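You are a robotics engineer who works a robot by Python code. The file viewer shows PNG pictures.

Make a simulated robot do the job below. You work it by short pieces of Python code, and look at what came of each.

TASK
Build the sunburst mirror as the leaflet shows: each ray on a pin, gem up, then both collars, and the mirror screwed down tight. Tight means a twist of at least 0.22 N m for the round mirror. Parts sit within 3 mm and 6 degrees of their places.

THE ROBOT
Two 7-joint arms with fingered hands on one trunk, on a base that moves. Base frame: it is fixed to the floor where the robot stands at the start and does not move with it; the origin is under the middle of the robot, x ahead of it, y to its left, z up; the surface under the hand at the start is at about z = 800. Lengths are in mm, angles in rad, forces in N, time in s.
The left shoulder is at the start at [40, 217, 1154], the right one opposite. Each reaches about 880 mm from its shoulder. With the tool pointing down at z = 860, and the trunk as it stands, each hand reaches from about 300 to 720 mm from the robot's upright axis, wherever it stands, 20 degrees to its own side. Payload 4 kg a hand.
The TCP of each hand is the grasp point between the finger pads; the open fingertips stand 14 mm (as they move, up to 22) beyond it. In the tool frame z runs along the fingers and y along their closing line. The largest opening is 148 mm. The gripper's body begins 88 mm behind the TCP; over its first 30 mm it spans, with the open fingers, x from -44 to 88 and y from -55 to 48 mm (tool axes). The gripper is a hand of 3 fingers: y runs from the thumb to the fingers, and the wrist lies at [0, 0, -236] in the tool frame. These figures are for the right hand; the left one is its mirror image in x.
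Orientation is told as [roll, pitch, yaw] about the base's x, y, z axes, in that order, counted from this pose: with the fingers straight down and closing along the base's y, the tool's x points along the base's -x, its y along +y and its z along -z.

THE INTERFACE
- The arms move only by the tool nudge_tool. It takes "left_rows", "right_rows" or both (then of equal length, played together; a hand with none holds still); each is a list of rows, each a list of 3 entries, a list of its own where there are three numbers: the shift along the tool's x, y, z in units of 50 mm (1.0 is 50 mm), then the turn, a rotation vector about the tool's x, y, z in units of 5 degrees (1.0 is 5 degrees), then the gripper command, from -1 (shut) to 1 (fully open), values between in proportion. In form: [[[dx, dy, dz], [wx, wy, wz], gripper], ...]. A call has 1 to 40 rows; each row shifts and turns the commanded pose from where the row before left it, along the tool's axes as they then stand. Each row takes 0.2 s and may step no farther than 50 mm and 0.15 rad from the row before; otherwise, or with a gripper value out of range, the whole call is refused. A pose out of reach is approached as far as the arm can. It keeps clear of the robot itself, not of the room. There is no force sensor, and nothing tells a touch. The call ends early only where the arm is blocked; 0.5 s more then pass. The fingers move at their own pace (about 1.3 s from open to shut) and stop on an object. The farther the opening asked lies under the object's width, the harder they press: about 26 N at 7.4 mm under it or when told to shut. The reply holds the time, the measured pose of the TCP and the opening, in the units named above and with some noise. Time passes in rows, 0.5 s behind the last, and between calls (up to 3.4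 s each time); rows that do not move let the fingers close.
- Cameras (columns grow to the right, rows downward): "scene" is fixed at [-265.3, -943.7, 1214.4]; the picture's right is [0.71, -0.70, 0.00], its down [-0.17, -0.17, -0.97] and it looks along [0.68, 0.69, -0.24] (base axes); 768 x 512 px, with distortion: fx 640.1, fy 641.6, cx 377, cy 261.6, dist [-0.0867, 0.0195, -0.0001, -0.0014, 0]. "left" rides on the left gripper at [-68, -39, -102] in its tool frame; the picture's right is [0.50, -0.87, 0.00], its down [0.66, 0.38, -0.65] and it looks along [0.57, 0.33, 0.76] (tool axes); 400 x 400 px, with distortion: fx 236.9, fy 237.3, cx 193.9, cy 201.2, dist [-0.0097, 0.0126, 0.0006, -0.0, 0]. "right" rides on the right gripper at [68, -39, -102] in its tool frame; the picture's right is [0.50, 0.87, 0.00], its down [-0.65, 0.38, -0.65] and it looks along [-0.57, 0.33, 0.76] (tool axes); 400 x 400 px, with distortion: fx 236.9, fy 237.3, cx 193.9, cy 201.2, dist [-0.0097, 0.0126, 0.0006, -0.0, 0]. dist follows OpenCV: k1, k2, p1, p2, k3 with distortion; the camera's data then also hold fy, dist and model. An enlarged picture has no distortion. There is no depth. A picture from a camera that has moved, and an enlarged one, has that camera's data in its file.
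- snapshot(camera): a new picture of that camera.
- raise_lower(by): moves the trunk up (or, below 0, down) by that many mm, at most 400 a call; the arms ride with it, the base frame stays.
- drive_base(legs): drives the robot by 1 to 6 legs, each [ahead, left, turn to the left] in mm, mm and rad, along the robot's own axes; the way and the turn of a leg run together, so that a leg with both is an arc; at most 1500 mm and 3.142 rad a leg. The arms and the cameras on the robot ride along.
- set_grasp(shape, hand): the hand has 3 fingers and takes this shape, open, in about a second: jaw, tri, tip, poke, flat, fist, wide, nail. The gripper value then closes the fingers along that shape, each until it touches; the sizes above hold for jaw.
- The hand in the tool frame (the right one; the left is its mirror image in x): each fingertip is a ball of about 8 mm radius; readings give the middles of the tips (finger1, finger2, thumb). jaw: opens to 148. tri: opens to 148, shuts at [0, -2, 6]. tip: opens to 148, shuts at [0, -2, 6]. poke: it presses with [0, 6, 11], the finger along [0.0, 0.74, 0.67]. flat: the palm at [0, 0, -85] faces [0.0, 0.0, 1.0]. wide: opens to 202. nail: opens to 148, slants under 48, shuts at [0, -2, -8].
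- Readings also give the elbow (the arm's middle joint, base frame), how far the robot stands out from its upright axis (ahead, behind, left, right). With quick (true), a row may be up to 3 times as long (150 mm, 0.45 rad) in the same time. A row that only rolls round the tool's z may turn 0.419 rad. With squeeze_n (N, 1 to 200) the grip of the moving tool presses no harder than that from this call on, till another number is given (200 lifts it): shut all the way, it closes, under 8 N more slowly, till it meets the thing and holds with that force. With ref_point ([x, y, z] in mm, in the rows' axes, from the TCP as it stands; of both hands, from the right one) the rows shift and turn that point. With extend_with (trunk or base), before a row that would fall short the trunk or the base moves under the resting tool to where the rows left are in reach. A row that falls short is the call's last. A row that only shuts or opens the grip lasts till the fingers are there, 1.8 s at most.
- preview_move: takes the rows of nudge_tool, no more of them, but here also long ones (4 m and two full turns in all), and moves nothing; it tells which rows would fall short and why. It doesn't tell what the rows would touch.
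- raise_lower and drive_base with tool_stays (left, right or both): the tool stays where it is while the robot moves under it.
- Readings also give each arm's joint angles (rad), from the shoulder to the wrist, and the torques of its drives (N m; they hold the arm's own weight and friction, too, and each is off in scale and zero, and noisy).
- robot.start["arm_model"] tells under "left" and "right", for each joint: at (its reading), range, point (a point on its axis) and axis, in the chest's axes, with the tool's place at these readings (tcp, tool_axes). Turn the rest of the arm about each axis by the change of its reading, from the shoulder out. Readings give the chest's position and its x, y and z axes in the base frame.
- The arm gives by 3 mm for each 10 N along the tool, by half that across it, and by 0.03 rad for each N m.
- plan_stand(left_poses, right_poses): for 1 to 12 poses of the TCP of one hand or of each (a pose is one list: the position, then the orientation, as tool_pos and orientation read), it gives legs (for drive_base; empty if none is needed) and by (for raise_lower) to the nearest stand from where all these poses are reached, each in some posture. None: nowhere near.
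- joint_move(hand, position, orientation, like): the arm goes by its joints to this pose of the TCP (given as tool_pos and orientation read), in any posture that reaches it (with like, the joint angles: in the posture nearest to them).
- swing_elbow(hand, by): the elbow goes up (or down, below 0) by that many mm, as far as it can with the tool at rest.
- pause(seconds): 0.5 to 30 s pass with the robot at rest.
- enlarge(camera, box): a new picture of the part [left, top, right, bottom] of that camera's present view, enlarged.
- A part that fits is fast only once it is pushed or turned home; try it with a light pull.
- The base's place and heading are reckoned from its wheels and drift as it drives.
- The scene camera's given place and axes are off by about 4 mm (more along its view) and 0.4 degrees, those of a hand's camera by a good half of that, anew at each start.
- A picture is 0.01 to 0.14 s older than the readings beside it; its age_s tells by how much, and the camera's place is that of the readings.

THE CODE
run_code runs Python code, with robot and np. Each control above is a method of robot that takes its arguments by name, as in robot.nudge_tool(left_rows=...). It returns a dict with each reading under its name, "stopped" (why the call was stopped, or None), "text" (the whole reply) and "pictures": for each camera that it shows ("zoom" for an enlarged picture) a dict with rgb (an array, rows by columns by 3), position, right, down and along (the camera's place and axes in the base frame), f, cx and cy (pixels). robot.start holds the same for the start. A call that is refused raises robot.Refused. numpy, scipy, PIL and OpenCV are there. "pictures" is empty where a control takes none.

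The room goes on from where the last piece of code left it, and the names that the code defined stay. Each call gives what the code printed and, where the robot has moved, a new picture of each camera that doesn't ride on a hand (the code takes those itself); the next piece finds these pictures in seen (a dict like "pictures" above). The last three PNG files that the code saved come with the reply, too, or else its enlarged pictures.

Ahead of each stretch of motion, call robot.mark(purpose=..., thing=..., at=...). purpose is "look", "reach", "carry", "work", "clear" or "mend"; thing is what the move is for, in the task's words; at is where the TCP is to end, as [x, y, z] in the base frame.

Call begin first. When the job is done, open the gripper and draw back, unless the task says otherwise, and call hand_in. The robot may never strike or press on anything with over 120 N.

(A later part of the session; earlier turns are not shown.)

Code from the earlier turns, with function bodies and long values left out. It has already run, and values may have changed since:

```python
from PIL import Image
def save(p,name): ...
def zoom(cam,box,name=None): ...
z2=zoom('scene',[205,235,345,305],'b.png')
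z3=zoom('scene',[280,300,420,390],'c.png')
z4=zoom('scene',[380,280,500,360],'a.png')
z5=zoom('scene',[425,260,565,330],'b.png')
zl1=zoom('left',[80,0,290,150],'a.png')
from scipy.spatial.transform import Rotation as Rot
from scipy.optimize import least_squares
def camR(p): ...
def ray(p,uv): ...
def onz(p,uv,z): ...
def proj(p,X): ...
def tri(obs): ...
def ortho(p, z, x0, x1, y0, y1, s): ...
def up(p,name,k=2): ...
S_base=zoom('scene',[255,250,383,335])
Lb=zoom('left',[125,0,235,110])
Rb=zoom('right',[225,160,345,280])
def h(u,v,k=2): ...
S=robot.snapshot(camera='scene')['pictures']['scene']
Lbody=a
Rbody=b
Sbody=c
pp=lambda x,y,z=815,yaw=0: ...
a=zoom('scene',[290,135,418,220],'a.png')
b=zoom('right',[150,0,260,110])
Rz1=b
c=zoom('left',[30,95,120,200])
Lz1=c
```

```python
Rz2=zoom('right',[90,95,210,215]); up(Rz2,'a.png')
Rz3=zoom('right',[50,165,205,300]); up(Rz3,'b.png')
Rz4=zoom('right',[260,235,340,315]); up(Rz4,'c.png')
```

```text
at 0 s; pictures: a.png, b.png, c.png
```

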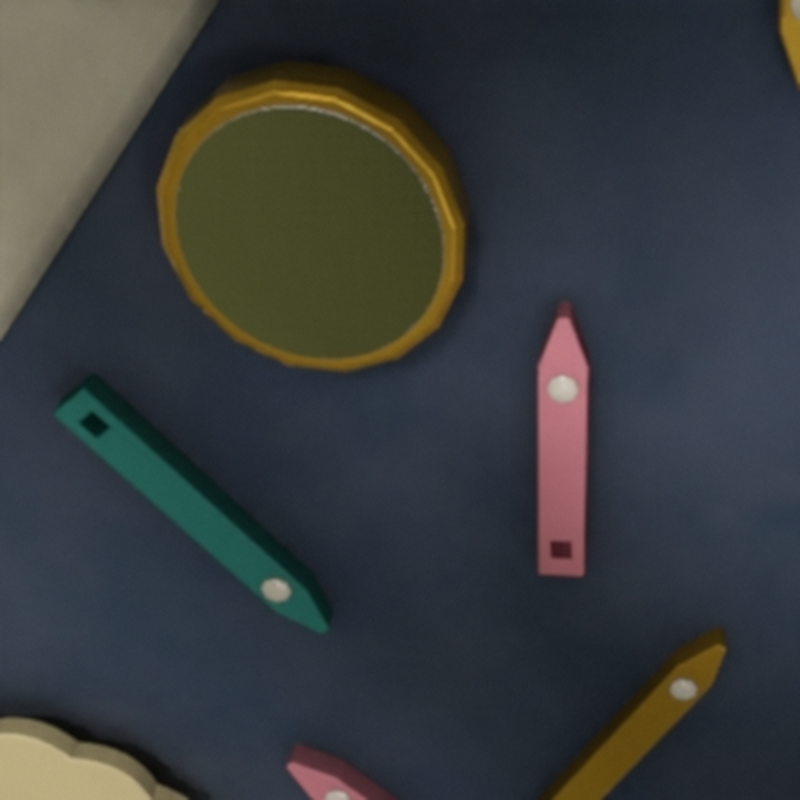

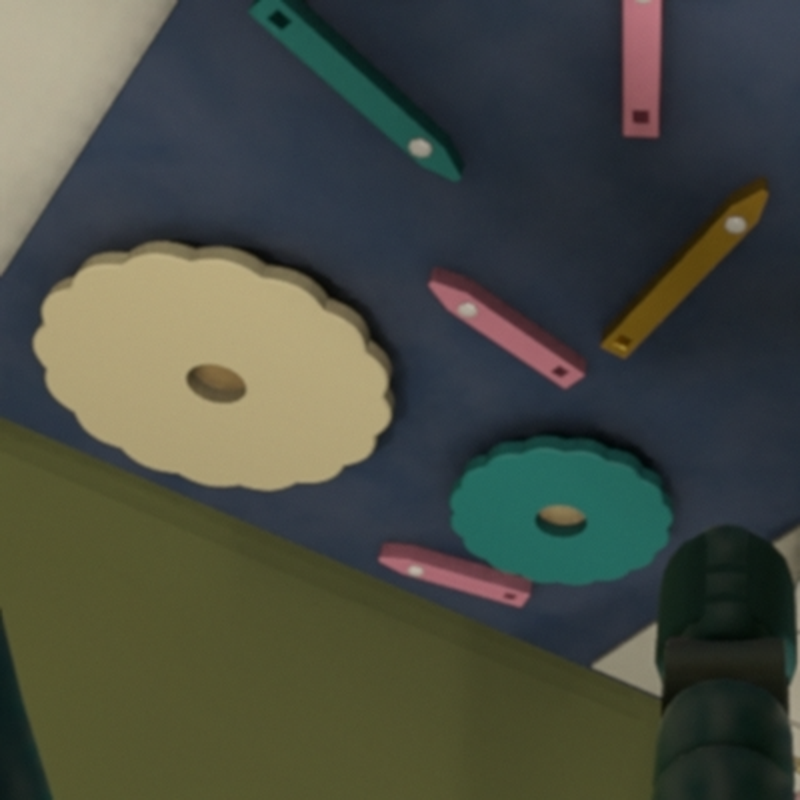

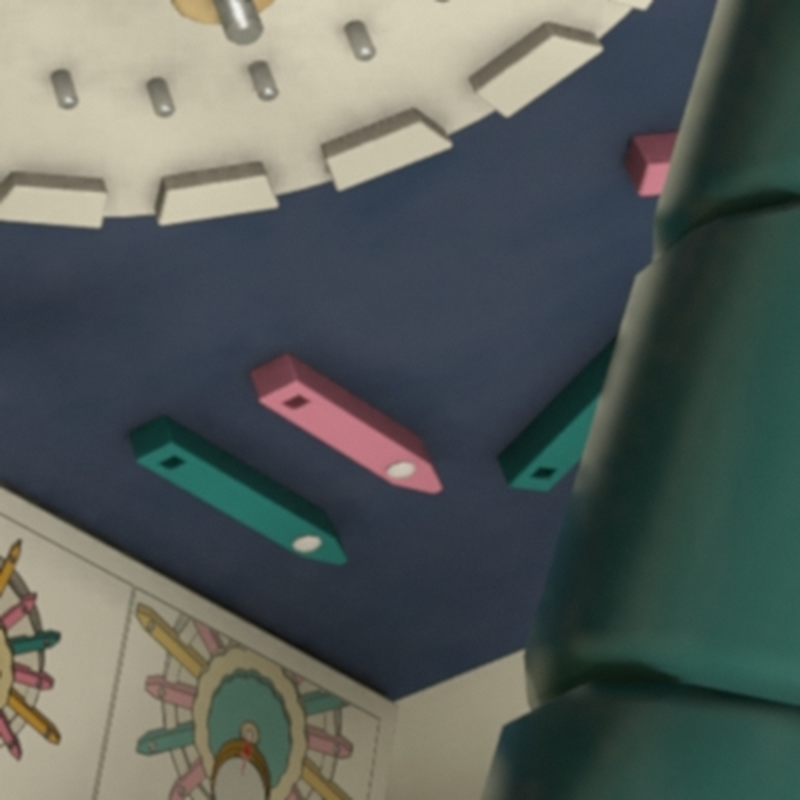

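```python
O=[] # cam, pic, name, feat, uv
def add(cam,p,k,lst):
    for n,f,u,v in lst: O.append((cam,p,n,f,np.array(h(u,v,k))))
add('S',z2,1,[('tC','g',176,213),('tC','h',93,251),('yB','g',117,267),('yB','h',185,311),('pB','g',271,282),('pB','h',388,287),('yA','g',359,196),('yA','h',453,162),('tB','g',404,239),('tB','h',489,208),('pA','g',570,214),('pA','h',623,240),('tA','g',634,195),('tA','h',702,227)])
add('S',z3,1,[('pF','h',99,207),('pF','g',261,203),('yD','h',313,352),('yD','g',396,247),('pG','g',399,369),('pG','h',558,335),('pE','g',659,160),('pE','h',704,114),('yC','g',641,58)])
add('S',z4,1,[('yC','g',109,185),('yC','h',306,136),('pD','h',405,126),('pD','g',495,167),('pE','h',181,250),('pE','g',129,304),('tD','g',469,254),('tD','h',578,331)])
add('S',z5,1,[('pH','h',276,168),('pH','g',379,188),('cT','p',159,186),('cC','p',493,281)])
add('S',z4,1,[('mir','p',298,351)])
add('R',Rz1,2,[('pG','g',297,140),('pG','h',101,390),('yD','h',460,194),('yD','g',446,692)])
add('R',Rbody,2,[('pF','h',318,445),('pF','g',180,482)])
add('R',Rz2,2,[('tD','h',95,424),('tD','g',276,590),('pE','h',561,549),('pE','g',563,389),('yC','g',683,690),('mir','p',309,233)])
add('R',Rz3,2,[('yC','h',623,343),('pD','h',560,371),('pD','g',467,310),('pH','h',510,596),('pH','g',415,571),('cC','p',216,383),('cT','p',561,521)])
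add('R',Rz4,2,[('pA','h',296,401),('pA','g',400,470),('tA','h',173,462),('tA','g',307,544),('tB','h',544,473)])
add('L',Lz1,2,[('pB','h',371,109),('pB','g',357,339),('yB','h',558,491),('yB','g',261,589),('pC','h',497,718),('pC','g',291,722),('tC','h',115,618)])
add('L',Lb,2,[('scr','p',406,418)]); add('R',Rb,2,[('scr','p',395,519)]); add('S',S_base,2,[('scr','p',756,267)])
pinobs={'L':(Lb,[(146,43),(73,193),(59,358),(98,512),(178,635),(285,715),(404,747),(525,730),(634,665),(718,557),(764,413),(759,248),(696,90)]),
 'R':(Rb,[(404,318),(479,326),(535,353),(561,396),(558,444),(527,493),(475,532),(409,558),(341,570),(278,565),(226,543),(193,508),(186,463),(207,413),(256,367),(325,333)]),
 'S':(S_base,[(795,510),(925,494),(1026,466),(1085,432),(1093,395),(1050,364),(966,341),(854,329),(607,343),(506,368),(441,400),(422,436),(456,470),(539,496),(658,511)])}
ph0=np.radians(-10.8)
for cam,(p,l) in pinobs.items():
    zz={'L':832,'R':832,'S':826}[cam]
    P=np.array([onz(p,h(*uv),zz) for uv in l]); c=onz(Lb,h(410,385),832) if cam=='L' else P.mean(0)
    if cam=='S':
        A=np.c_[2*P[:,:2],np.ones(len(P))]; c=np.linalg.lstsq(A,(P[:,:2]**2).sum(1),rcond=None)[0]
    ks=(np.arctan2(P[:,1]-c[1],P[:,0]-c[0])-ph0)/(np.pi/8); print(cam,c,ks)
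    for uv,k in zip(l,ks): O.append((cam,p,'pin',int(round(k))%16,np.array(h(*uv))))
rays=sorted({o[2] for o in O if o[3] in('h','g')}); pts=['cT','cC','mir']
def corr(p,v):
    q=dict(p); Rm=camR(p)@Rot.from_rotvec(v[3:]).as_matrix().T
    q['position']=np.array(p['position'])+v[:3]; q['right'],q['down'],q['along']=Rm; return q
def unpack(x):
    d={'S':x[0:6],'L':x[6:12],'R':x[12:18],'zt':x[18],'gl':dict(zip('ytp',x[19:22])),'bc':x[22:24],'zp':x[24],'rp':x[25],'ph':x[26],'zs':x[27],'gz':x[28]}
    i=29
    for n in rays: d[n]=x[i:i+3]; i+=3
    for n in pts: d[n]=x[i:i+3]; i+=3
    return d
def res(x):
    d=unpack(x); r=[]
    for cam,p,n,f,uv in O:
        if n=='pin': a=d['ph']+f*np.pi/8; X=[d['bc'][0]+d['rp']*np.cos(a),d['bc'][1]+d['rp']*np.sin(a),d['zp']]
        elif n=='scr': X=[*d['bc'],d['zs']]
        elif f=='p': X=d[n]
        else:
            l=d['gl'][n[0]] if f=='g' else 0
            X=[d[n][0]+l*np.cos(d[n][2]),d[n][1]+l*np.sin(d[n][2]),d['zt']+(d['gz'] if f=='g' else 0)]
        r+=list((proj(corr(p,d[cam]),X)[0]-uv)/0.6)
    r+=list(d['S']/np.array([4,4,4,.007,.007,.007]))+list(d['L']/np.array([2,2,2,.004,.004,.004]))+list(d['R']/np.array([2,2,2,.004,.004,.004]))
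    return np.array(r)
x0=[0]*18+[812,85,70,55,563,94,832,60,ph0,860,0.7]
for n in rays:
    ob={f:onz(p,uv,812) for cam,p,nn,f,uv in O if nn==n}; v=ob['g']-ob['h']; x0+=[*ob['h'][:2],np.arctan2(v[1],v[0])]
x0+=[810,-80,825,795,-255,825,520,-258,822]
sol=least_squares(res,np.array(x0,float),loss='soft_l1',x_scale='jac'); D=unpack(sol.x)
print('rms',np.sqrt((sol.fun**2).mean()))
for k,v in D.items(): print(k,v if k not in rays else (v[:2],round(np.degrees(v[2]),1)))
print(np.degrees(D['ph']),np.degrees(D['S'][3:]),np.degrees(D['L'][3:]),np.degrees(D['R'][3:]))
```

```text
L [562.   95.7 832. ] [ 0.97  1.98  2.98  4.    5.01  6.02  7.01  8.02 -6.99 -6.   -5.02 -4.03 -3.04]
R [566.24  98.83 832.  ] [-6.   -7.02  7.98  6.99  6.01  4.98  3.99  2.97  1.98  1.   -0.01 -1.01 -2.   -3.01 -4.02 -5.01]
S [    581.95     104.11 -345820.03] [-5.01 -3.98 -2.94 -1.94 -0.92  0.03  0.99  1.98  4.02  5.06  6.06  7.05  8.02 -7.02 -6.02]
rms 0.5761709708300212
S [-3.32 -0.58 -2.22  0.01  0.    0.  ]
L [-0.18 -1.67  2.37  0.   -0.    0.  ]
R [ 0.89  2.03 -1.22 -0.    0.    0.  ]
zt 816.3244880923346
gl {'y': np.float64(82.66469263705142), 't': np.float64(67.63039101190195), 'p': np.float64(52.247648139350645)}
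bc [561.59  94.47]
zp 835.3298231462965
rp 60.170007100282476
ph -0.1929933939988046
zs 863.0104850282308
gz 1.001496400912246
pA (array([706.53, 272.52]), np.float64(79.0))
pB (array([580.84, 280.38]), np.float64(128.7))
pC (array([457.78, 374.13]), np.float64(60.8))
pD (array([ 710.72, -131.21]), np.float64(-107.5))
pE (array([ 570.68, -162.35]), np.float64(-153.5))
pF (array([368.63, -84.93]), np.float64(-44.8))
pG (array([ 397.24, -266.09]), np.float64(165.3))
pH (array([885.26, -81.48]), np.float64(-88.6))
tA (array([747.77, 264.79]), np.float64(78.5))
tB (array([698.38, 363.4 ]), np.float64(-161.6))
tC (array([526.02, 431.81]), np.float64(24.7))
tD (array([ 596.79, -289.42]), np.float64(65.7))
yA (array([746.04, 455.7 ]), np.float64(-159.4))
yB (array([498.53, 311.87]), np.float64(78.8))
yC (array([ 680.27, -115.17]), np.float64(173.7))
yD (array([ 339.04, -224.46]), np.float64(31.1))
cT [794.09 -91.46 828.98]
cC [ 778.91 -261.04  828.83]
mir [ 512.97 -259.22  825.01]
-11.057706950036934 [0.55 0.28 0.16] [ 0.19 -0.03  0.04] [-0.12  0.18  0.06]
at 0 s; pictures: none, as the robot has not moved
```

```python
cS=lambda p:corr(p,D['S']); cL=lambda p:corr(p,D['L']); cR=lambda p:corr(p,D['R'])
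def local(p,uvs,z,pose,k=2):
    c,s=np.cos(pose[2]),np.sin(pose[2]); out=[]
    for uv in uvs:
        X=onz(p,h(*uv,k),z)[:2]-pose[:2]; out.append([c*X[0]+s*X[1],-s*X[0]+c*X[1]])
    return np.array(out)
print('pE',local(cR(Rz2),[(539,574),(584,576),(539,368),(589,372),(560,317),(571,318),(551,541),(572,541),(551,558),(571,558)],D['zt'],D['pE']))
print('yD',local(cR(Rz1),[(424,131),(498,130),(415,718),(476,718),(438,789),(451,789),(442,170),(479,170),(441,219),(478,218)],D['zt'],D['yD']))
print('pB',local(cL(Lz1),[(337,56),(409,76),(326,353),(390,367),(349,412),(361,415),(357,91),(387,98),(356,122),(386,129)],D['zt'],D['pB']))
def vert(p,top,bot,ztop,k=1):
    X=onz(p,h(*top,k),ztop); o,d=ray(p,h(*bot,k)); t=(X[:2]-o[:2])@d[:2]/(d[:2]@d[:2]); return ztop-(o+t*d)[2]
print('ray h',vert(cS(z3),(70,214),(71,241),D['zt']),vert(cS(z3),(284,362),(284,393),D['zt']),vert(cS(z4),(574,345),(574,375),D['zt']))
# heights on base axis
def zaxis(p,uv,xy,k=1):
    o,d=ray(p,h(*uv,k)); t=(np.array(xy)-o[:2])@d[:2]/(d[:2]@d[:2]); return (o+t*d)[2]
Sb=cS(S_base); v=D['bc']-Sb['position'][:2]; v/=np.linalg.norm(v)
print('post bottom front',zaxis(Sb,(760,478),D['bc']-12*v,2),'post top centre',zaxis(Sb,(757,331),D['bc'],2),'screw top',zaxis(Sb,(756,267),D['bc'],2))
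a=D['ph']+11*np.pi/8; pxy=D['bc']+60*np.array([np.cos(a),np.sin(a)])
print('pin bottom',zaxis(Sb,(795,561),pxy-2.4*v,2),'pin top',zaxis(Sb,(795,509),pxy,2))
print('base bottom',zaxis(Sb,(760,758),D['bc']-113*v,2),'base top',zaxis(Sb,(760,656),D['bc']-113*v,2))
for nm,p,uvs in [('cC',cS(z5),[(290,282),(702,292),(459,281),(529,281)]),('cT',cS(z5),[(26,190),(294,197),(128,186),(191,186)]),('mir',cS(z4),[(163,362),(436,366),(179,351),(417,353)])]:
    print(nm,[round(np.linalg.norm(onz(p,uv,D[nm][2])[:2]-D[nm][:2]),1) for uv in uvs])
def front(nm,p,uv,r):
    v=D[nm][:2]-p['position'][:2]; v/=np.linalg.norm(v); return zaxis(p,uv,D[nm][:2]-r*v)
print('cC',front('cC',cS(z5),(505,345),75),front('cC',cS(z5),(505,365),75),'cT',front('cT',cS(z5),(160,225),54),front('cT',cS(z5),(160,243),54),'mir',front('mir',cS(z4),(300,405),36),front('mir',cS(z4),(300,460),36))
o=ortho(cL(zl1),831,440,640,-30,220,4); Image.fromarray(o).save('a.png')
zz=zoom('scene',[355,230,420,283]); 
src=np.float32([[0,0]])
save(zz,'b.png')
zm=zoom('scene',[395,310,460,360],'c.png')
```

```text
pE [[-9.26  6.3 ]
 [-9.16 -6.73]
 [57.27  6.24]
 [56.91 -6.87]
 [72.17  0.86]
 [72.07 -1.96]
 [ 2.53  2.88]
 [ 2.9  -3.1 ]
 [-3.38  2.85]
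 [-3.03 -2.89]]
yD [[ -8.84  -6.43]
 [ -8.75   6.25]
 [ 87.91  -6.17]
 [ 88.14   6.52]
 [102.59  -0.99]
 [102.64   1.79]
 [ -3.43  -3.19]
 [ -3.31   3.23]
 [  3.49  -3.16]
 [  3.46   3.34]]
pB [[-8.34 -6.62]
 [-9.47  6.67]
 [59.11 -6.51]
 [57.51  6.64]
 [72.38 -1.26]
 [72.19  1.26]
 [-2.68 -2.7 ]
 [-3.41  2.88]
 [ 3.83 -2.62]
 [ 3.1   3.03]]
ray h 9.184418282818228 9.531506149499137 8.801044252230781
post bottom front 827.2363096000428 post top centre 851.1500237329482 screw top 863.0043730211441
pin bottom 826.7926262395877 pin top 835.4029055416736
base bottom 808.3240460516793 base top 826.0631501524056
cC [np.float64(74.5), np.float64(74.3), np.float64(12.4), np.float64(13.2)]
cT [np.float64(54.3), np.float64(55.0), np.float64(12.5), np.float64(12.9)]
mir [np.float64(37.5), np.float64(38.0), np.float64(32.1), np.float64(32.0)]
cC 828.863639574961 821.5747043136009 cT 828.3915232380028 821.0701861409616 mir 823.4758077221513 808.1266624583332
at 0 s; pictures: a.png, b.png, c.png
```

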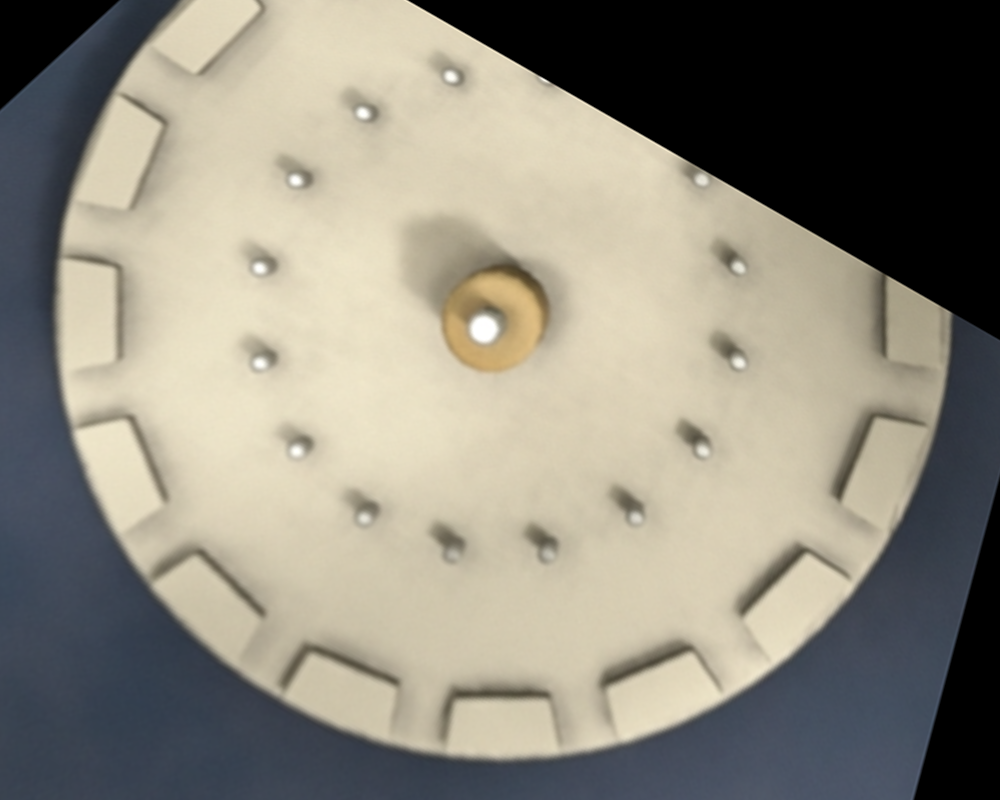

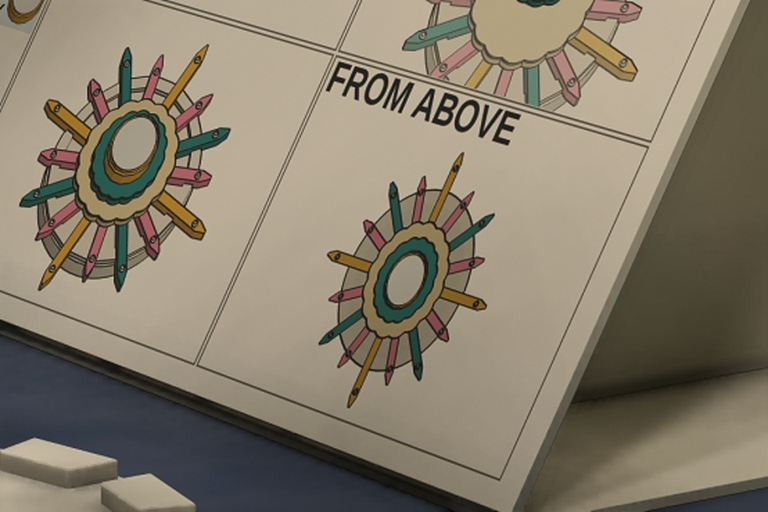

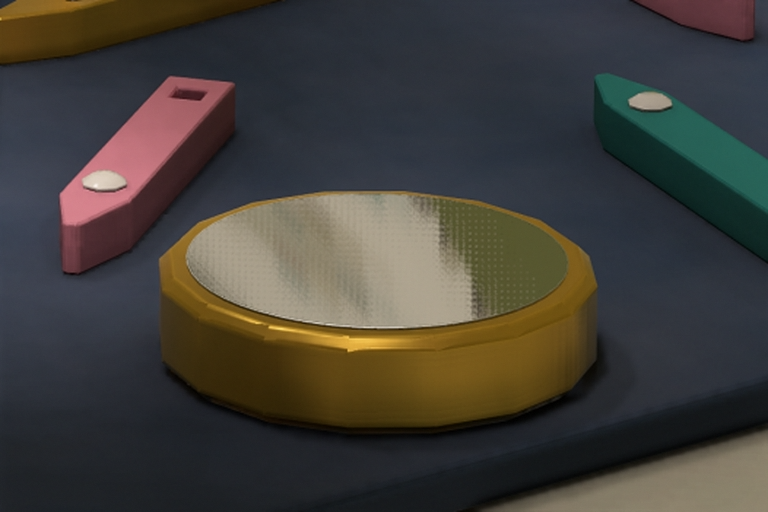

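```python
TH=np.radians(-11.06); nA=np.array([np.cos(TH),np.sin(TH)]); nT=np.array([-np.sin(TH),np.cos(TH)])
def dt(X): X=np.array(X); return np.array([X[:2]@nA,X[:2]@nT,*X[2:3]]).round(0)
print('left wall',[dt(onz(cL(Lbody),h(*uv),0)) for uv in [(0,345),(240,725),(400,690)]])
print('mat far',[dt(onz(cR(Rz3),h(*uv),807)) for uv in [(0,415),(590,665),(0,275),(178,0)]])
print('leaflet bottom',dt(onz(cS(z2),(602,152),807)),dt(onz(cS(S),(402,284),807)),dt(onz(cR(Rz4),h(395,700),807)),dt(onz(cR(Rz4),h(0,485),807)))
for nm,uv,t in [('leaf top right',(454,164),165),('leaf top left',(358,154),550)]:
    o,d=ray(cS(S),uv); s=(t-o[:2]@nT)/(d[:2]@nT); print(nm,dt(o+s*d))
print('table corners',[dt(onz(cS(S),uv,802)) for uv in [(745,364),(478,492)]])
print('box',[dt(onz(cS(S),uv,802)) for uv in [(586,352),(645,374),(686,356)]])
for n in rays: print(n,dt(D[n][:2]),round(np.degrees(D[n][2]-TH)))
for n in pts+['bc']: print(n,dt(D[n]))
Sw=zoom('scene',[200,330,420,512],'a.png'); Sw2=zoom('scene',[540,330,768,512],'b.png'); Sw3=zoom('scene',[180,140,480,300],'c.png')
```

```text
left wall [array([-323.,  786.,    0.]), array([-1940.,   772.,     0.]), array([-1875.,   286.,     0.])]
mat far [array([ 929., -168.,  807.]), array([925., 172., 807.]), array([ 839., -200.,  807.]), array([ 665., -200.,  807.])]
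leaflet bottom [736. 603. 807.] [740. 181. 807.] [732. 601. 807.] [733. 390. 807.]
leaf top right [ 876.  165. 1075.]
leaf top left [ 853.  550. 1076.]
table corners [array([ 931., -518.,  802.]), array([ 340., -527.,  802.])]
box [array([ 762., -329.,  802.]), array([ 763., -443.,  802.]), array([ 884., -440.,  802.])]
pA [641. 403.] 90
pB [516. 387.] 140
pC [378. 455.] 72
pD [723.   8.] -96
pE [591. -50.] -142
pF [378. -13.] -34
pG [ 441. -185.] 176
pH [884.  90.] -78
tA [683. 403.] 90
tB [616. 491.] -150
tC [433. 525.] 36
tD [ 641. -170.] 77
yA [645. 590.] -148
yB [429. 402.] 90
yC [690.  17.] 185
yD [ 376. -155.] 42
cT [797.  63. 829.]
cC [ 815. -107.  829.]
mir [ 553. -156.  825.]
bc [533. 200.]
at 0 s; pictures: a.png, b.png, c.png
```

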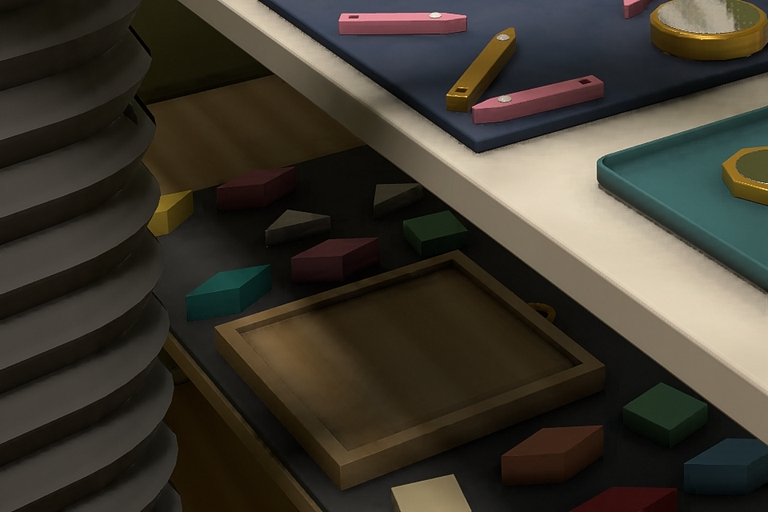

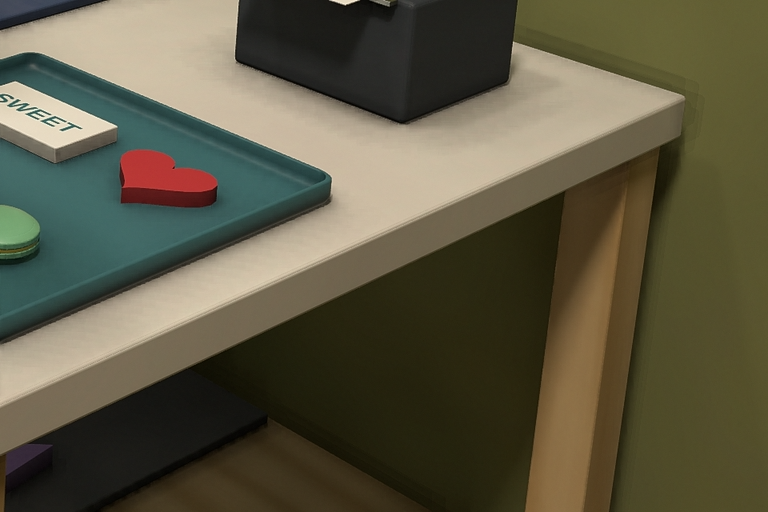

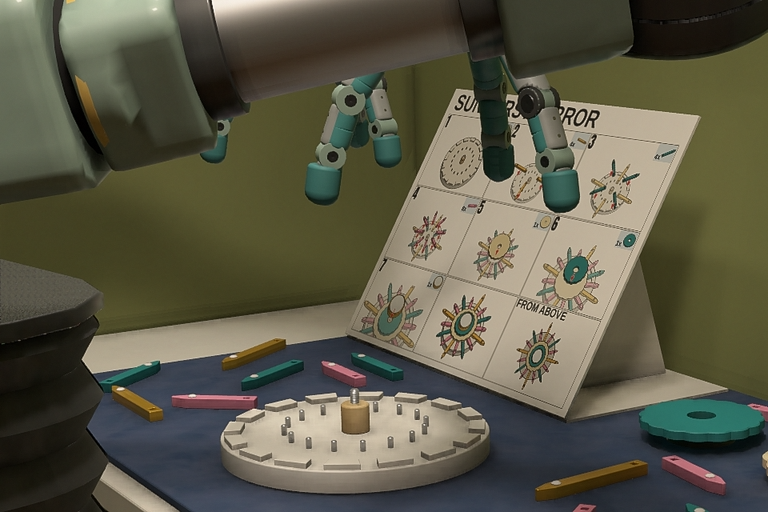

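```python
def ond(p,uv,dd):
    o,d=ray(p,uv); return o+d*(dd-o[:2]@nA)/(d[:2]@nA)
for dd in (925,935,945):
    X=ond(cS(Sw2),(270,421),dd); print(dt(X),dt(ond(cS(Sw2),(428,510),dd)),'front',dt(onz(cS(Sw),(167,333),X[2])),dt(onz(cS(Sw),(318,510),X[2])),'left end',dt(onz(cS(Sw),(270,77),X[2])))
print('corner', [dt(ond(cS(Sw3),(413,75),dd)) for dd in (935,945,955)])
AM=robot.start['arm_model']
def rotm(a,t):
    K=np.array([[0,-a[2],a[1]],[a[2],0,-a[0]],[-a[1],a[0],0]]); return np.eye(3)+np.sin(t)*K+(1-np.cos(t))*K@K
MOD={}
for hd in ('left','right'):
    m=AM[hd]; ax=np.array(m['axis'],float); ax/=np.linalg.norm(ax,axis=1)[:,None]
    U,_,Vt=np.linalg.svd(np.array(m['tool_axes']).T)
    MOD[hd]=dict(at=np.array(m['at']),rng=np.array(m['range']),pt=np.array(m['point'],float),ax=ax,tcp=np.array(m['tcp'],float),R=U@Vt)
def fk(hd,q,jac=False):
    m=MOD[hd]; Rm=np.eye(3); t=np.zeros(3); P=[];A=[]
    for i in range(7):
        P.append(Rm@m['pt'][i]+t); A.append(Rm@m['ax'][i])
        Ri=rotm(m['ax'][i],q[i]-m['at'][i]); t=t+Rm@(m['pt'][i]-Ri@m['pt'][i]); Rm=Rm@Ri
    p=Rm@m['tcp']+t; Rt=Rm@m['R']
    if jac:
        P=np.array(P);A=np.array(A); return p,Rt,np.vstack([np.cross(A,p-P).T,A.T]),P
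    return p,Rt
R0=np.diag([-1.,1,-1])
def ori2R(o): return Rot.from_euler('xyz',o).as_matrix()@R0
def R2ori(Rm): return Rot.from_matrix(Rm@R0.T).as_euler('xyz')
def ik(hd,p,Rm,q0,it=60):
    q=np.array(q0,float); m=MOD[hd]; W=np.array([1,1,1,200,200,200.])
    for _ in range(it):
        pp_,Rt,J,P=fk(hd,q,True); e=np.r_[p-pp_,Rot.from_matrix(Rm@Rt.T).as_rotvec()]*W; J=J*W[:,None]
        if np.linalg.norm(e)<0.2: break
        dq=J.T@np.linalg.solve(J@J.T+100*np.eye(6),e); dq*=min(1,0.3/np.abs(dq).max())
        q=np.clip(q+dq,m['rng'][:,0]+.02,m['rng'][:,1]-.02)
    return q,np.linalg.norm(e)
for hd in ('left','right'):
    m=MOD[hd]; best=0
    for q4 in np.linspace(0.035,2.51,12):
        q=m['at'].copy(); q[3]=q4; P=fk(hd,q,True)[3]; print(round(q4,2),round(np.linalg.norm(P[5]-P[1])),end='; ')
    print()
```

```text
[ 925. -259.  445.] [ 925. -392.  448.] front [349. 309. 445.] [352.  23. 445.] left end [645. 772. 445.]
[ 935. -252.  438.] [ 935. -387.  440.] front [354. 321. 438.] [356.  33. 438.] left end [653. 789. 438.]
[ 945. -245.  430.] [ 945. -381.  432.] front [358. 334. 430.] [361.  43. 430.] left end [660. 807. 430.]
corner [array([ 935.,  786., 1076.]), array([ 945.,  804., 1075.]), array([ 955.,  821., 1073.])]
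0.04 644; 0.26 646; 0.48 639; 0.71 625; 0.94 602; 1.16 573; 1.38 536; 1.61 493; 1.83 444; 2.06 390; 2.28 331; 2.51 270; 
0.04 644; 0.26 646; 0.48 639; 0.71 625; 0.94 602; 1.16 573; 1.38 536; 1.61 493; 1.83 444; 2.06 390; 2.28 332; 2.51 270;
at 0 s; pictures: none, as the robot has not moved
```

```python
def Rz(a): return np.array([[np.cos(a),-np.sin(a),0],[np.sin(a),np.cos(a),0],[0,0,1.]])
def wrap(a): return (a+np.pi)%(2*np.pi)-np.pi
def ik_el(hd,p,Rm,q0,dz,it=80):
    # free q7; elbow height dz above wrist as soft aim
    q=np.array(q0,float); m=MOD[hd]; W=np.array([1,1,1,200,200,200.]); lo=m['rng'][:,0]+.02; hi=m['rng'][:,1]-.02; lo[6]=-9;hi[6]=9
    for _ in range(it):
        pp_,Rt,J,P=fk(hd,q,True); e=np.r_[p-pp_,Rot.from_matrix(Rm@Rt.T).as_rotvec()]*W; A=J[3:].T; J=J*W[:,None]
        Je=np.zeros(7); Je[:3]=np.cross(A[:3],P[3]-P[:3])[:,2]
        Ji=J.T@np.linalg.inv(J@J.T+25*np.eye(6)); N=np.eye(7)-np.linalg.pinv(J)@J; n=N@Je
        ee=p[2]+236+dz-P[3][2]
        dq=Ji@e+n*ee/(n@n+2000)*0.5; dq*=min(1,0.3/np.abs(dq).max())
        q=np.clip(q+dq,lo,hi)
        if np.abs(dq).max()<2e-3: break
    q[6]=wrap(q[6]); return q,np.linalg.norm(e),P[3]
GOFF={'y':52,'t':45,'p':40}
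def survey(d0,t0,hdg,zc,items,dzs=(30,120)):
    c=np.r_[d0*nA+t0*nT,zc]; Rb_=Rz(TH+np.radians(hdg))
    c=c+Rb_@np.array([5,0,0])
    for nm,hd,pos,dr in items:
        psi=dr+(np.pi if hd=='left' else 0); s=f'{nm:5s}{hd[0]} '
        for dz in dzs:
            q,e,el=ik_el(hd,Rb_.T@(pos-c),Rb_.T@Rz(psi)@R0,MOD[hd]['at'],dz)
            s+=f'| e{e:5.0f} q {np.round(q,1)} elb {dt(Rb_@el+c)} '
        print(s)
def ritem(n,hd): return (n,hd,np.r_[D[n][:2]+GOFF[n[0]]*np.array([np.cos(D[n][2]),np.sin(D[n][2])]),822],D[n][2])
def sitem(k,hd):
    a=D['ph']+k*np.pi/8; return (f's{k}',hd,np.r_[D['bc']+105*np.array([np.cos(a),np.sin(a)]),841],a)
LG=['yA','yB','tA','tB','tC','pA','pB','pC']; RG=['yC','yD','tD','pD','pE','pF','pG','pH']
survey(75,130,0,1170,[ritem(n,'left') for n in LG]+[ritem(n,'right') for n in RG]+[sitem(k,'left') for k in range(0,16,2)]+[sitem(k,'right') for k in range(0,16,2)])
```

```text
yA   l | e    0 q [ 1.2  1.  -1.3  1.3 -2.3  1.8 -1.2] elb [ 331.  631. 1088.] | e    0 q [ 1.7  0.9 -2.1  1.3 -1.8  1.3 -1. ] elb [ 355.  624. 1178.] 
yB   l | e    0 q [ 1.   1.2 -1.3  2.2 -2.5  1.8 -2.7] elb [ 260.  674. 1089.] | e    0 q [ 1.7  1.1 -2.2  2.2 -2.2  1.4 -2.4] elb [ 294.  667. 1178.] 
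tA   l | e    0 q [ 1.3  0.6 -1.4  1.  -2.3  1.8  3. ] elb [ 419.  534. 1089.] | e    0 q [ 1.6  0.5 -2.2  1.  -1.5  1.3 -3.1] elb [ 440.  516. 1178.] 
tB   l | e    0 q [ 1.2  0.9 -1.4  1.6 -2.4  1.8 -0.9] elb [ 344.  621. 1087.] | e    0 q [ 1.7  0.9 -2.1  1.6 -1.9  1.3 -0.7] elb [ 369.  612. 1178.] 
tC   l | e    0 q [ 0.8  1.3 -1.   1.9 -2.4  1.8  2.2] elb [ 227.  686. 1088.] | e    0 q [ 1.7  1.2 -2.2  1.9 -2.1  1.3  2.5] elb [ 256.  685. 1177.] 
pA   l | e    0 q [ 1.3  0.7 -1.4  1.3 -2.3  1.8 -3.1] elb [ 394.  570. 1088.] | e    0 q [ 1.6  0.7 -2.1  1.3 -1.7  1.3 -2.9] elb [ 416.  556. 1177.] 
pB   l | e    0 q [ 1.2  1.  -1.4  2.  -2.4  1.8 -1.8] elb [ 323.  637. 1087.] | e    0 q [ 1.7  0.9 -2.1  2.  -2.1  1.3 -1.5] elb [ 352.  627. 1177.] 
pC   l | e    0 q [ 0.6  1.3 -0.9  2.3 -2.5  1.8 -3.1] elb [ 199.  694. 1088.] | e    0 q [ 1.8  1.3 -2.3  2.3 -2.3  1.4 -2.8] elb [ 236.  693. 1178.] 
yC   r | e    0 q [ 1.3  0.4 -1.5  1.3 -2.3  1.8 -1.3] elb [ 454. -195. 1088.] | e    0 q [ 1.6  0.3 -2.1  1.3 -1.7  1.3 -1.1] elb [ 470. -175. 1177.] 
yD   r | e    0 q [ 1.2  1.  -1.5  2.3 -2.5  1.8  1.6] elb [ 316. -380. 1088.] | e    0 q [ 1.7  0.9 -2.2  2.3 -2.3  1.4  1.9] elb [ 352. -365. 1177.] 
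tD   r | e    0 q [ 1.3  0.6 -1.4  1.3 -2.3  1.8  0.3] elb [ 417. -275. 1088.] | e    0 q [ 1.6  0.6 -2.1  1.3 -1.7  1.3  0.5] elb [ 437. -259. 1178.] 
pD   r | e    0 q [ 1.3  0.3 -1.4  0.8 -2.4  1.8 -3.1] elb [ 466. -148. 1088.] | e    0 q [ 1.6  0.1 -2.5  0.8 -1.2  1.2 -2.9] elb [ 480. -115. 1178.] 
pE   r | e    0 q [ 1.3  0.7 -1.5  1.8 -2.4  1.8 -1.7] elb [ 399. -301. 1087.] | e    0 q [ 1.6  0.7 -2.1  1.8 -2.   1.3 -1.5] elb [ 422. -286. 1177.] 
pF   r | e    0 q [ 1.3  0.7 -1.7  2.3 -2.5  1.8 -3.1] elb [ 391. -312. 1087.] | e    0 q [ 1.6  0.7 -2.1  2.3 -2.3  1.4 -2.8] elb [ 421. -287. 1177.] 
pG   r | e    0 q [ 1.   1.2 -1.3  2.3 -2.5  1.8 -1. ] elb [ 251. -416. 1089.] | e    0 q [ 1.7  1.1 -2.2  2.3 -2.3  1.4 -0.7] elb [ 288. -408. 1178.] 
pH   r | e  191 q [ 1.3 -0.1 -1.   0.4 -2.8  1.9  2.6] elb [ 462.   11. 1104.] | e  150 q [ 1.4 -0.  -1.5  0.4 -2.3  1.7  2.8] elb [ 466.   -1. 1111.] 
s0   l | e    0 q [ 1.4  0.3 -1.6  1.3 -2.3  1.8  2. ] elb [ 468.  420. 1106.] | e    0 q [ 1.7  0.2 -2.1  1.3 -1.6  1.3  2.2] elb [ 477.  395. 1196.] 
s2   l | e    0 q [ 1.4  0.5 -1.6  1.5 -2.3  1.8  2.8] elb [ 443.  498. 1108.] | e    0 q [ 1.7  0.4 -2.1  1.5 -1.8  1.3  3. ] elb [ 456.  477. 1196.] 
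s4   l | e    0 q [ 1.4  0.7 -1.6  1.9 -2.3  1.8 -2.5] elb [ 410.  555. 1106.] | e    0 q [ 1.7  0.6 -2.1  1.9 -2.   1.3 -2.3] elb [ 428.  535. 1196.] 
s6   l | e    0 q [ 1.4  0.7 -1.7  2.2 -2.4  1.8 -1.4] elb [ 414.  549. 1106.] | e    0 q [ 1.7  0.6 -2.1  2.2 -2.1  1.3 -1.1] elb [ 434.  526. 1196.] 
s8   l | e    0 q [ 1.4  0.4 -1.7  2.2 -2.4  1.8 -0.4] elb [ 451.  477. 1106.] | e    0 q [ 1.7  0.4 -2.1  2.2 -2.1  1.3 -0.1] elb [ 466.  450. 1196.] 
s10  l | e    0 q [ 1.4  0.2 -1.7  1.9 -2.3  1.8  0.4] elb [ 471.  404. 1106.] | e    0 q [ 1.7  0.2 -2.   1.9 -2.   1.3  0.6] elb [ 479.  378. 1196.] 
s12  l | e    0 q [ 1.4  0.1 -1.6  1.6 -2.3  1.8  0.9] elb [ 475.  367. 1106.] | e    0 q [ 1.7  0.1 -2.   1.6 -1.8  1.3  1.1] elb [ 480.  342. 1196.] 
s14  l | e    0 q [ 1.4  0.1 -1.6  1.3 -2.3  1.8  1.4] elb [ 475.  370. 1106.] | e    0 q [ 1.7  0.1 -2.1  1.3 -1.7  1.3  1.6] elb [ 480.  344. 1197.] 
s0   r | e    0 q [ 1.4 -0.1 -1.6  0.9 -2.3  1.8  2. ] elb [ 469.  -20. 1107.] | e    0 q [ 1.7 -0.2 -2.3  0.9 -1.3  1.2  2.1] elb [ 466.   16. 1197.] 
s2   r | e    0 q [ 1.4 -0.3 -1.6  0.8 -2.3  1.8  1.3] elb [ 451.   45. 1106.] | e   32 q [ 1.7 -0.4 -2.5  0.8 -1.   1.2  1.4] elb [ 447.   67. 1195.] 
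s4   r | e    0 q [ 1.4 -0.3 -1.6  1.1 -2.3  1.8  0.8] elb [ 453.   39. 1107.] | e    0 q [ 1.7 -0.4 -2.2  1.1 -1.5  1.3  1. ] elb [ 446.   68. 1197.] 
s6   r | e    0 q [ 1.4 -0.1 -1.7  1.5 -2.3  1.8  0.4] elb [ 466.   -3. 1106.] | e    0 q [ 1.7 -0.2 -2.   1.5 -1.8  1.3  0.6] elb [ 464.   22. 1196.] 
s8   r | e    0 q [ 1.4  0.  -1.7  1.9 -2.3  1.8 -0.3] elb [ 475.  -73. 1107.] | e    0 q [ 1.7 -0.  -2.   1.9 -2.   1.3 -0.1] elb [ 478.  -47. 1196.] 
s10  r | e    0 q [ 1.4  0.3 -1.7  2.  -2.3  1.8 -1.2] elb [ 469. -151. 1106.] | e    0 q [ 1.7  0.2 -2.   2.  -2.   1.3 -1. ] elb [ 478. -125. 1196.] 
s12  r | e    0 q [ 1.4  0.3 -1.6  1.7 -2.3  1.8 -2.3] elb [ 464. -174. 1106.] | e    0 q [ 1.7  0.2 -2.   1.7 -1.9  1.3 -2.1] elb [ 475. -150. 1196.] 
s14  r | e    0 q [ 1.4  0.2 -1.6  1.3 -2.3  1.8  3. ] elb [ 474. -118. 1107.] | e    0 q [ 1.7  0.1 -2.1  1.3 -1.7  1.3 -3.1] elb [ 480.  -92. 1196.]
at 0 s; pictures: none, as the robot has not moved
```

```python
ST={'r':robot.start}; CMD={}; GR={'left':1.0,'right':1.0}; LOG=[]
def meas(hd,r=None):
    r=r or ST['r']; return np.array(r[hd+'_tool_pos'],float),ori2R(r[hd+'_orientation'])
def upd(r,show=True):
    ST['r']=r; LOG.append({k:v for k,v in r.items() if k not in('pictures','text')})
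    if r.get('stopped'): print('STOPPED:',r['stopped'])
    return r
def status(hds=('left','right')):
    r=ST['r']
    for hd in hds:
        p,Rm=meas(hd); s=f"{hd} pos {p} ori {np.degrees(r[hd+'_orientation'])} w {r[hd+'_width']} q {np.array(r[hd+'_joint angles'])} elb {dt(r[hd+'_elbow'])}"
        if hd in CMD: s+=f"\n    err {p-CMD[hd][0]} {np.degrees(Rot.from_matrix(Rm@CMD[hd][1].T).as_rotvec())}"
        print(s+f" tips {np.array(r[hd+'_fingertips']).tolist()}")
    print('t',r['clock'],'base',r['robot x, y, heading'],'chest',r['chest position'])
tgt=75*nA+115*nT-np.array([1,0.4]); th=TH-0.001; v=Rz(-th/2)[:2,:2]@tgt
robot.mark(purpose='reach',thing='rays',at=[*(610*nA+209*nT),1074])
r=upd(robot.drive_base(legs=[[float(v[0]),float(v[1]),float(th)]])); print(r['text']); print(dt(r['robot x, y, heading'][:2]))
L1=robot.snapshot(camera='left')['pictures']['left']; R1=robot.snapshot(camera='right')['pictures']['right']; up(L1,'a.png'); up(R1,'b.png')
```

```text
clock: 1.8
left_tool_pos: [638.8, 87.9, 1072.6]
left_orientation: [0.0, 0.005, -0.193]
left_width: 147.8
left_shape: jaw
left_fingertips: [[-71.0, 40.7, 5.6], [71.6, 41.2, 5.8], [0.4, -82.2, 6.1]]
left_joint angles: [1.946, 0.372, -1.681, 1.433, -1.904, 2.021, -1.189]
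left_joint torques: [17.25, 0.17, 3.28, -3.94, -0.09, 0.18, -0.17]
left_elbow: [517.6, 341.2, 1279.2]
right_tool_pos: [440.2, -197.1, 1086.2]
right_orientation: [0.0, 0.005, -0.189]
right_width: 148.1
right_shape: jaw
right_fingertips: [[71.0, 41.1, 5.8], [-70.7, 41.6, 5.7], [0.5, -82.1, 6.1]]
right_joint angles: [1.812, 0.829, -1.281, 2.065, -2.119, 2.426, 1.963]
right_joint torques: [13.72, -2.76, 5.03, -2.16, 0.13, 0.05, -0.02]
right_elbow: [298.6, -417.8, 1228.3]
trunk travel left (down, up): [-325.0, 181.0]
robot x, y, heading: [89.0, 95.1, -0.188]
stands out: [630.0, 276.0, 392.0, 538.0]
chest position: [100.9, 94.1, 1153.9]
chest axes: [[0.9817, -0.1904, -0.0059], [0.1904, 0.9817, -0.0002], [0.0059, -0.0009, 1.0]]
[ 69. 110.]
at 2 s; pictures: scene, a.png, b.png
```

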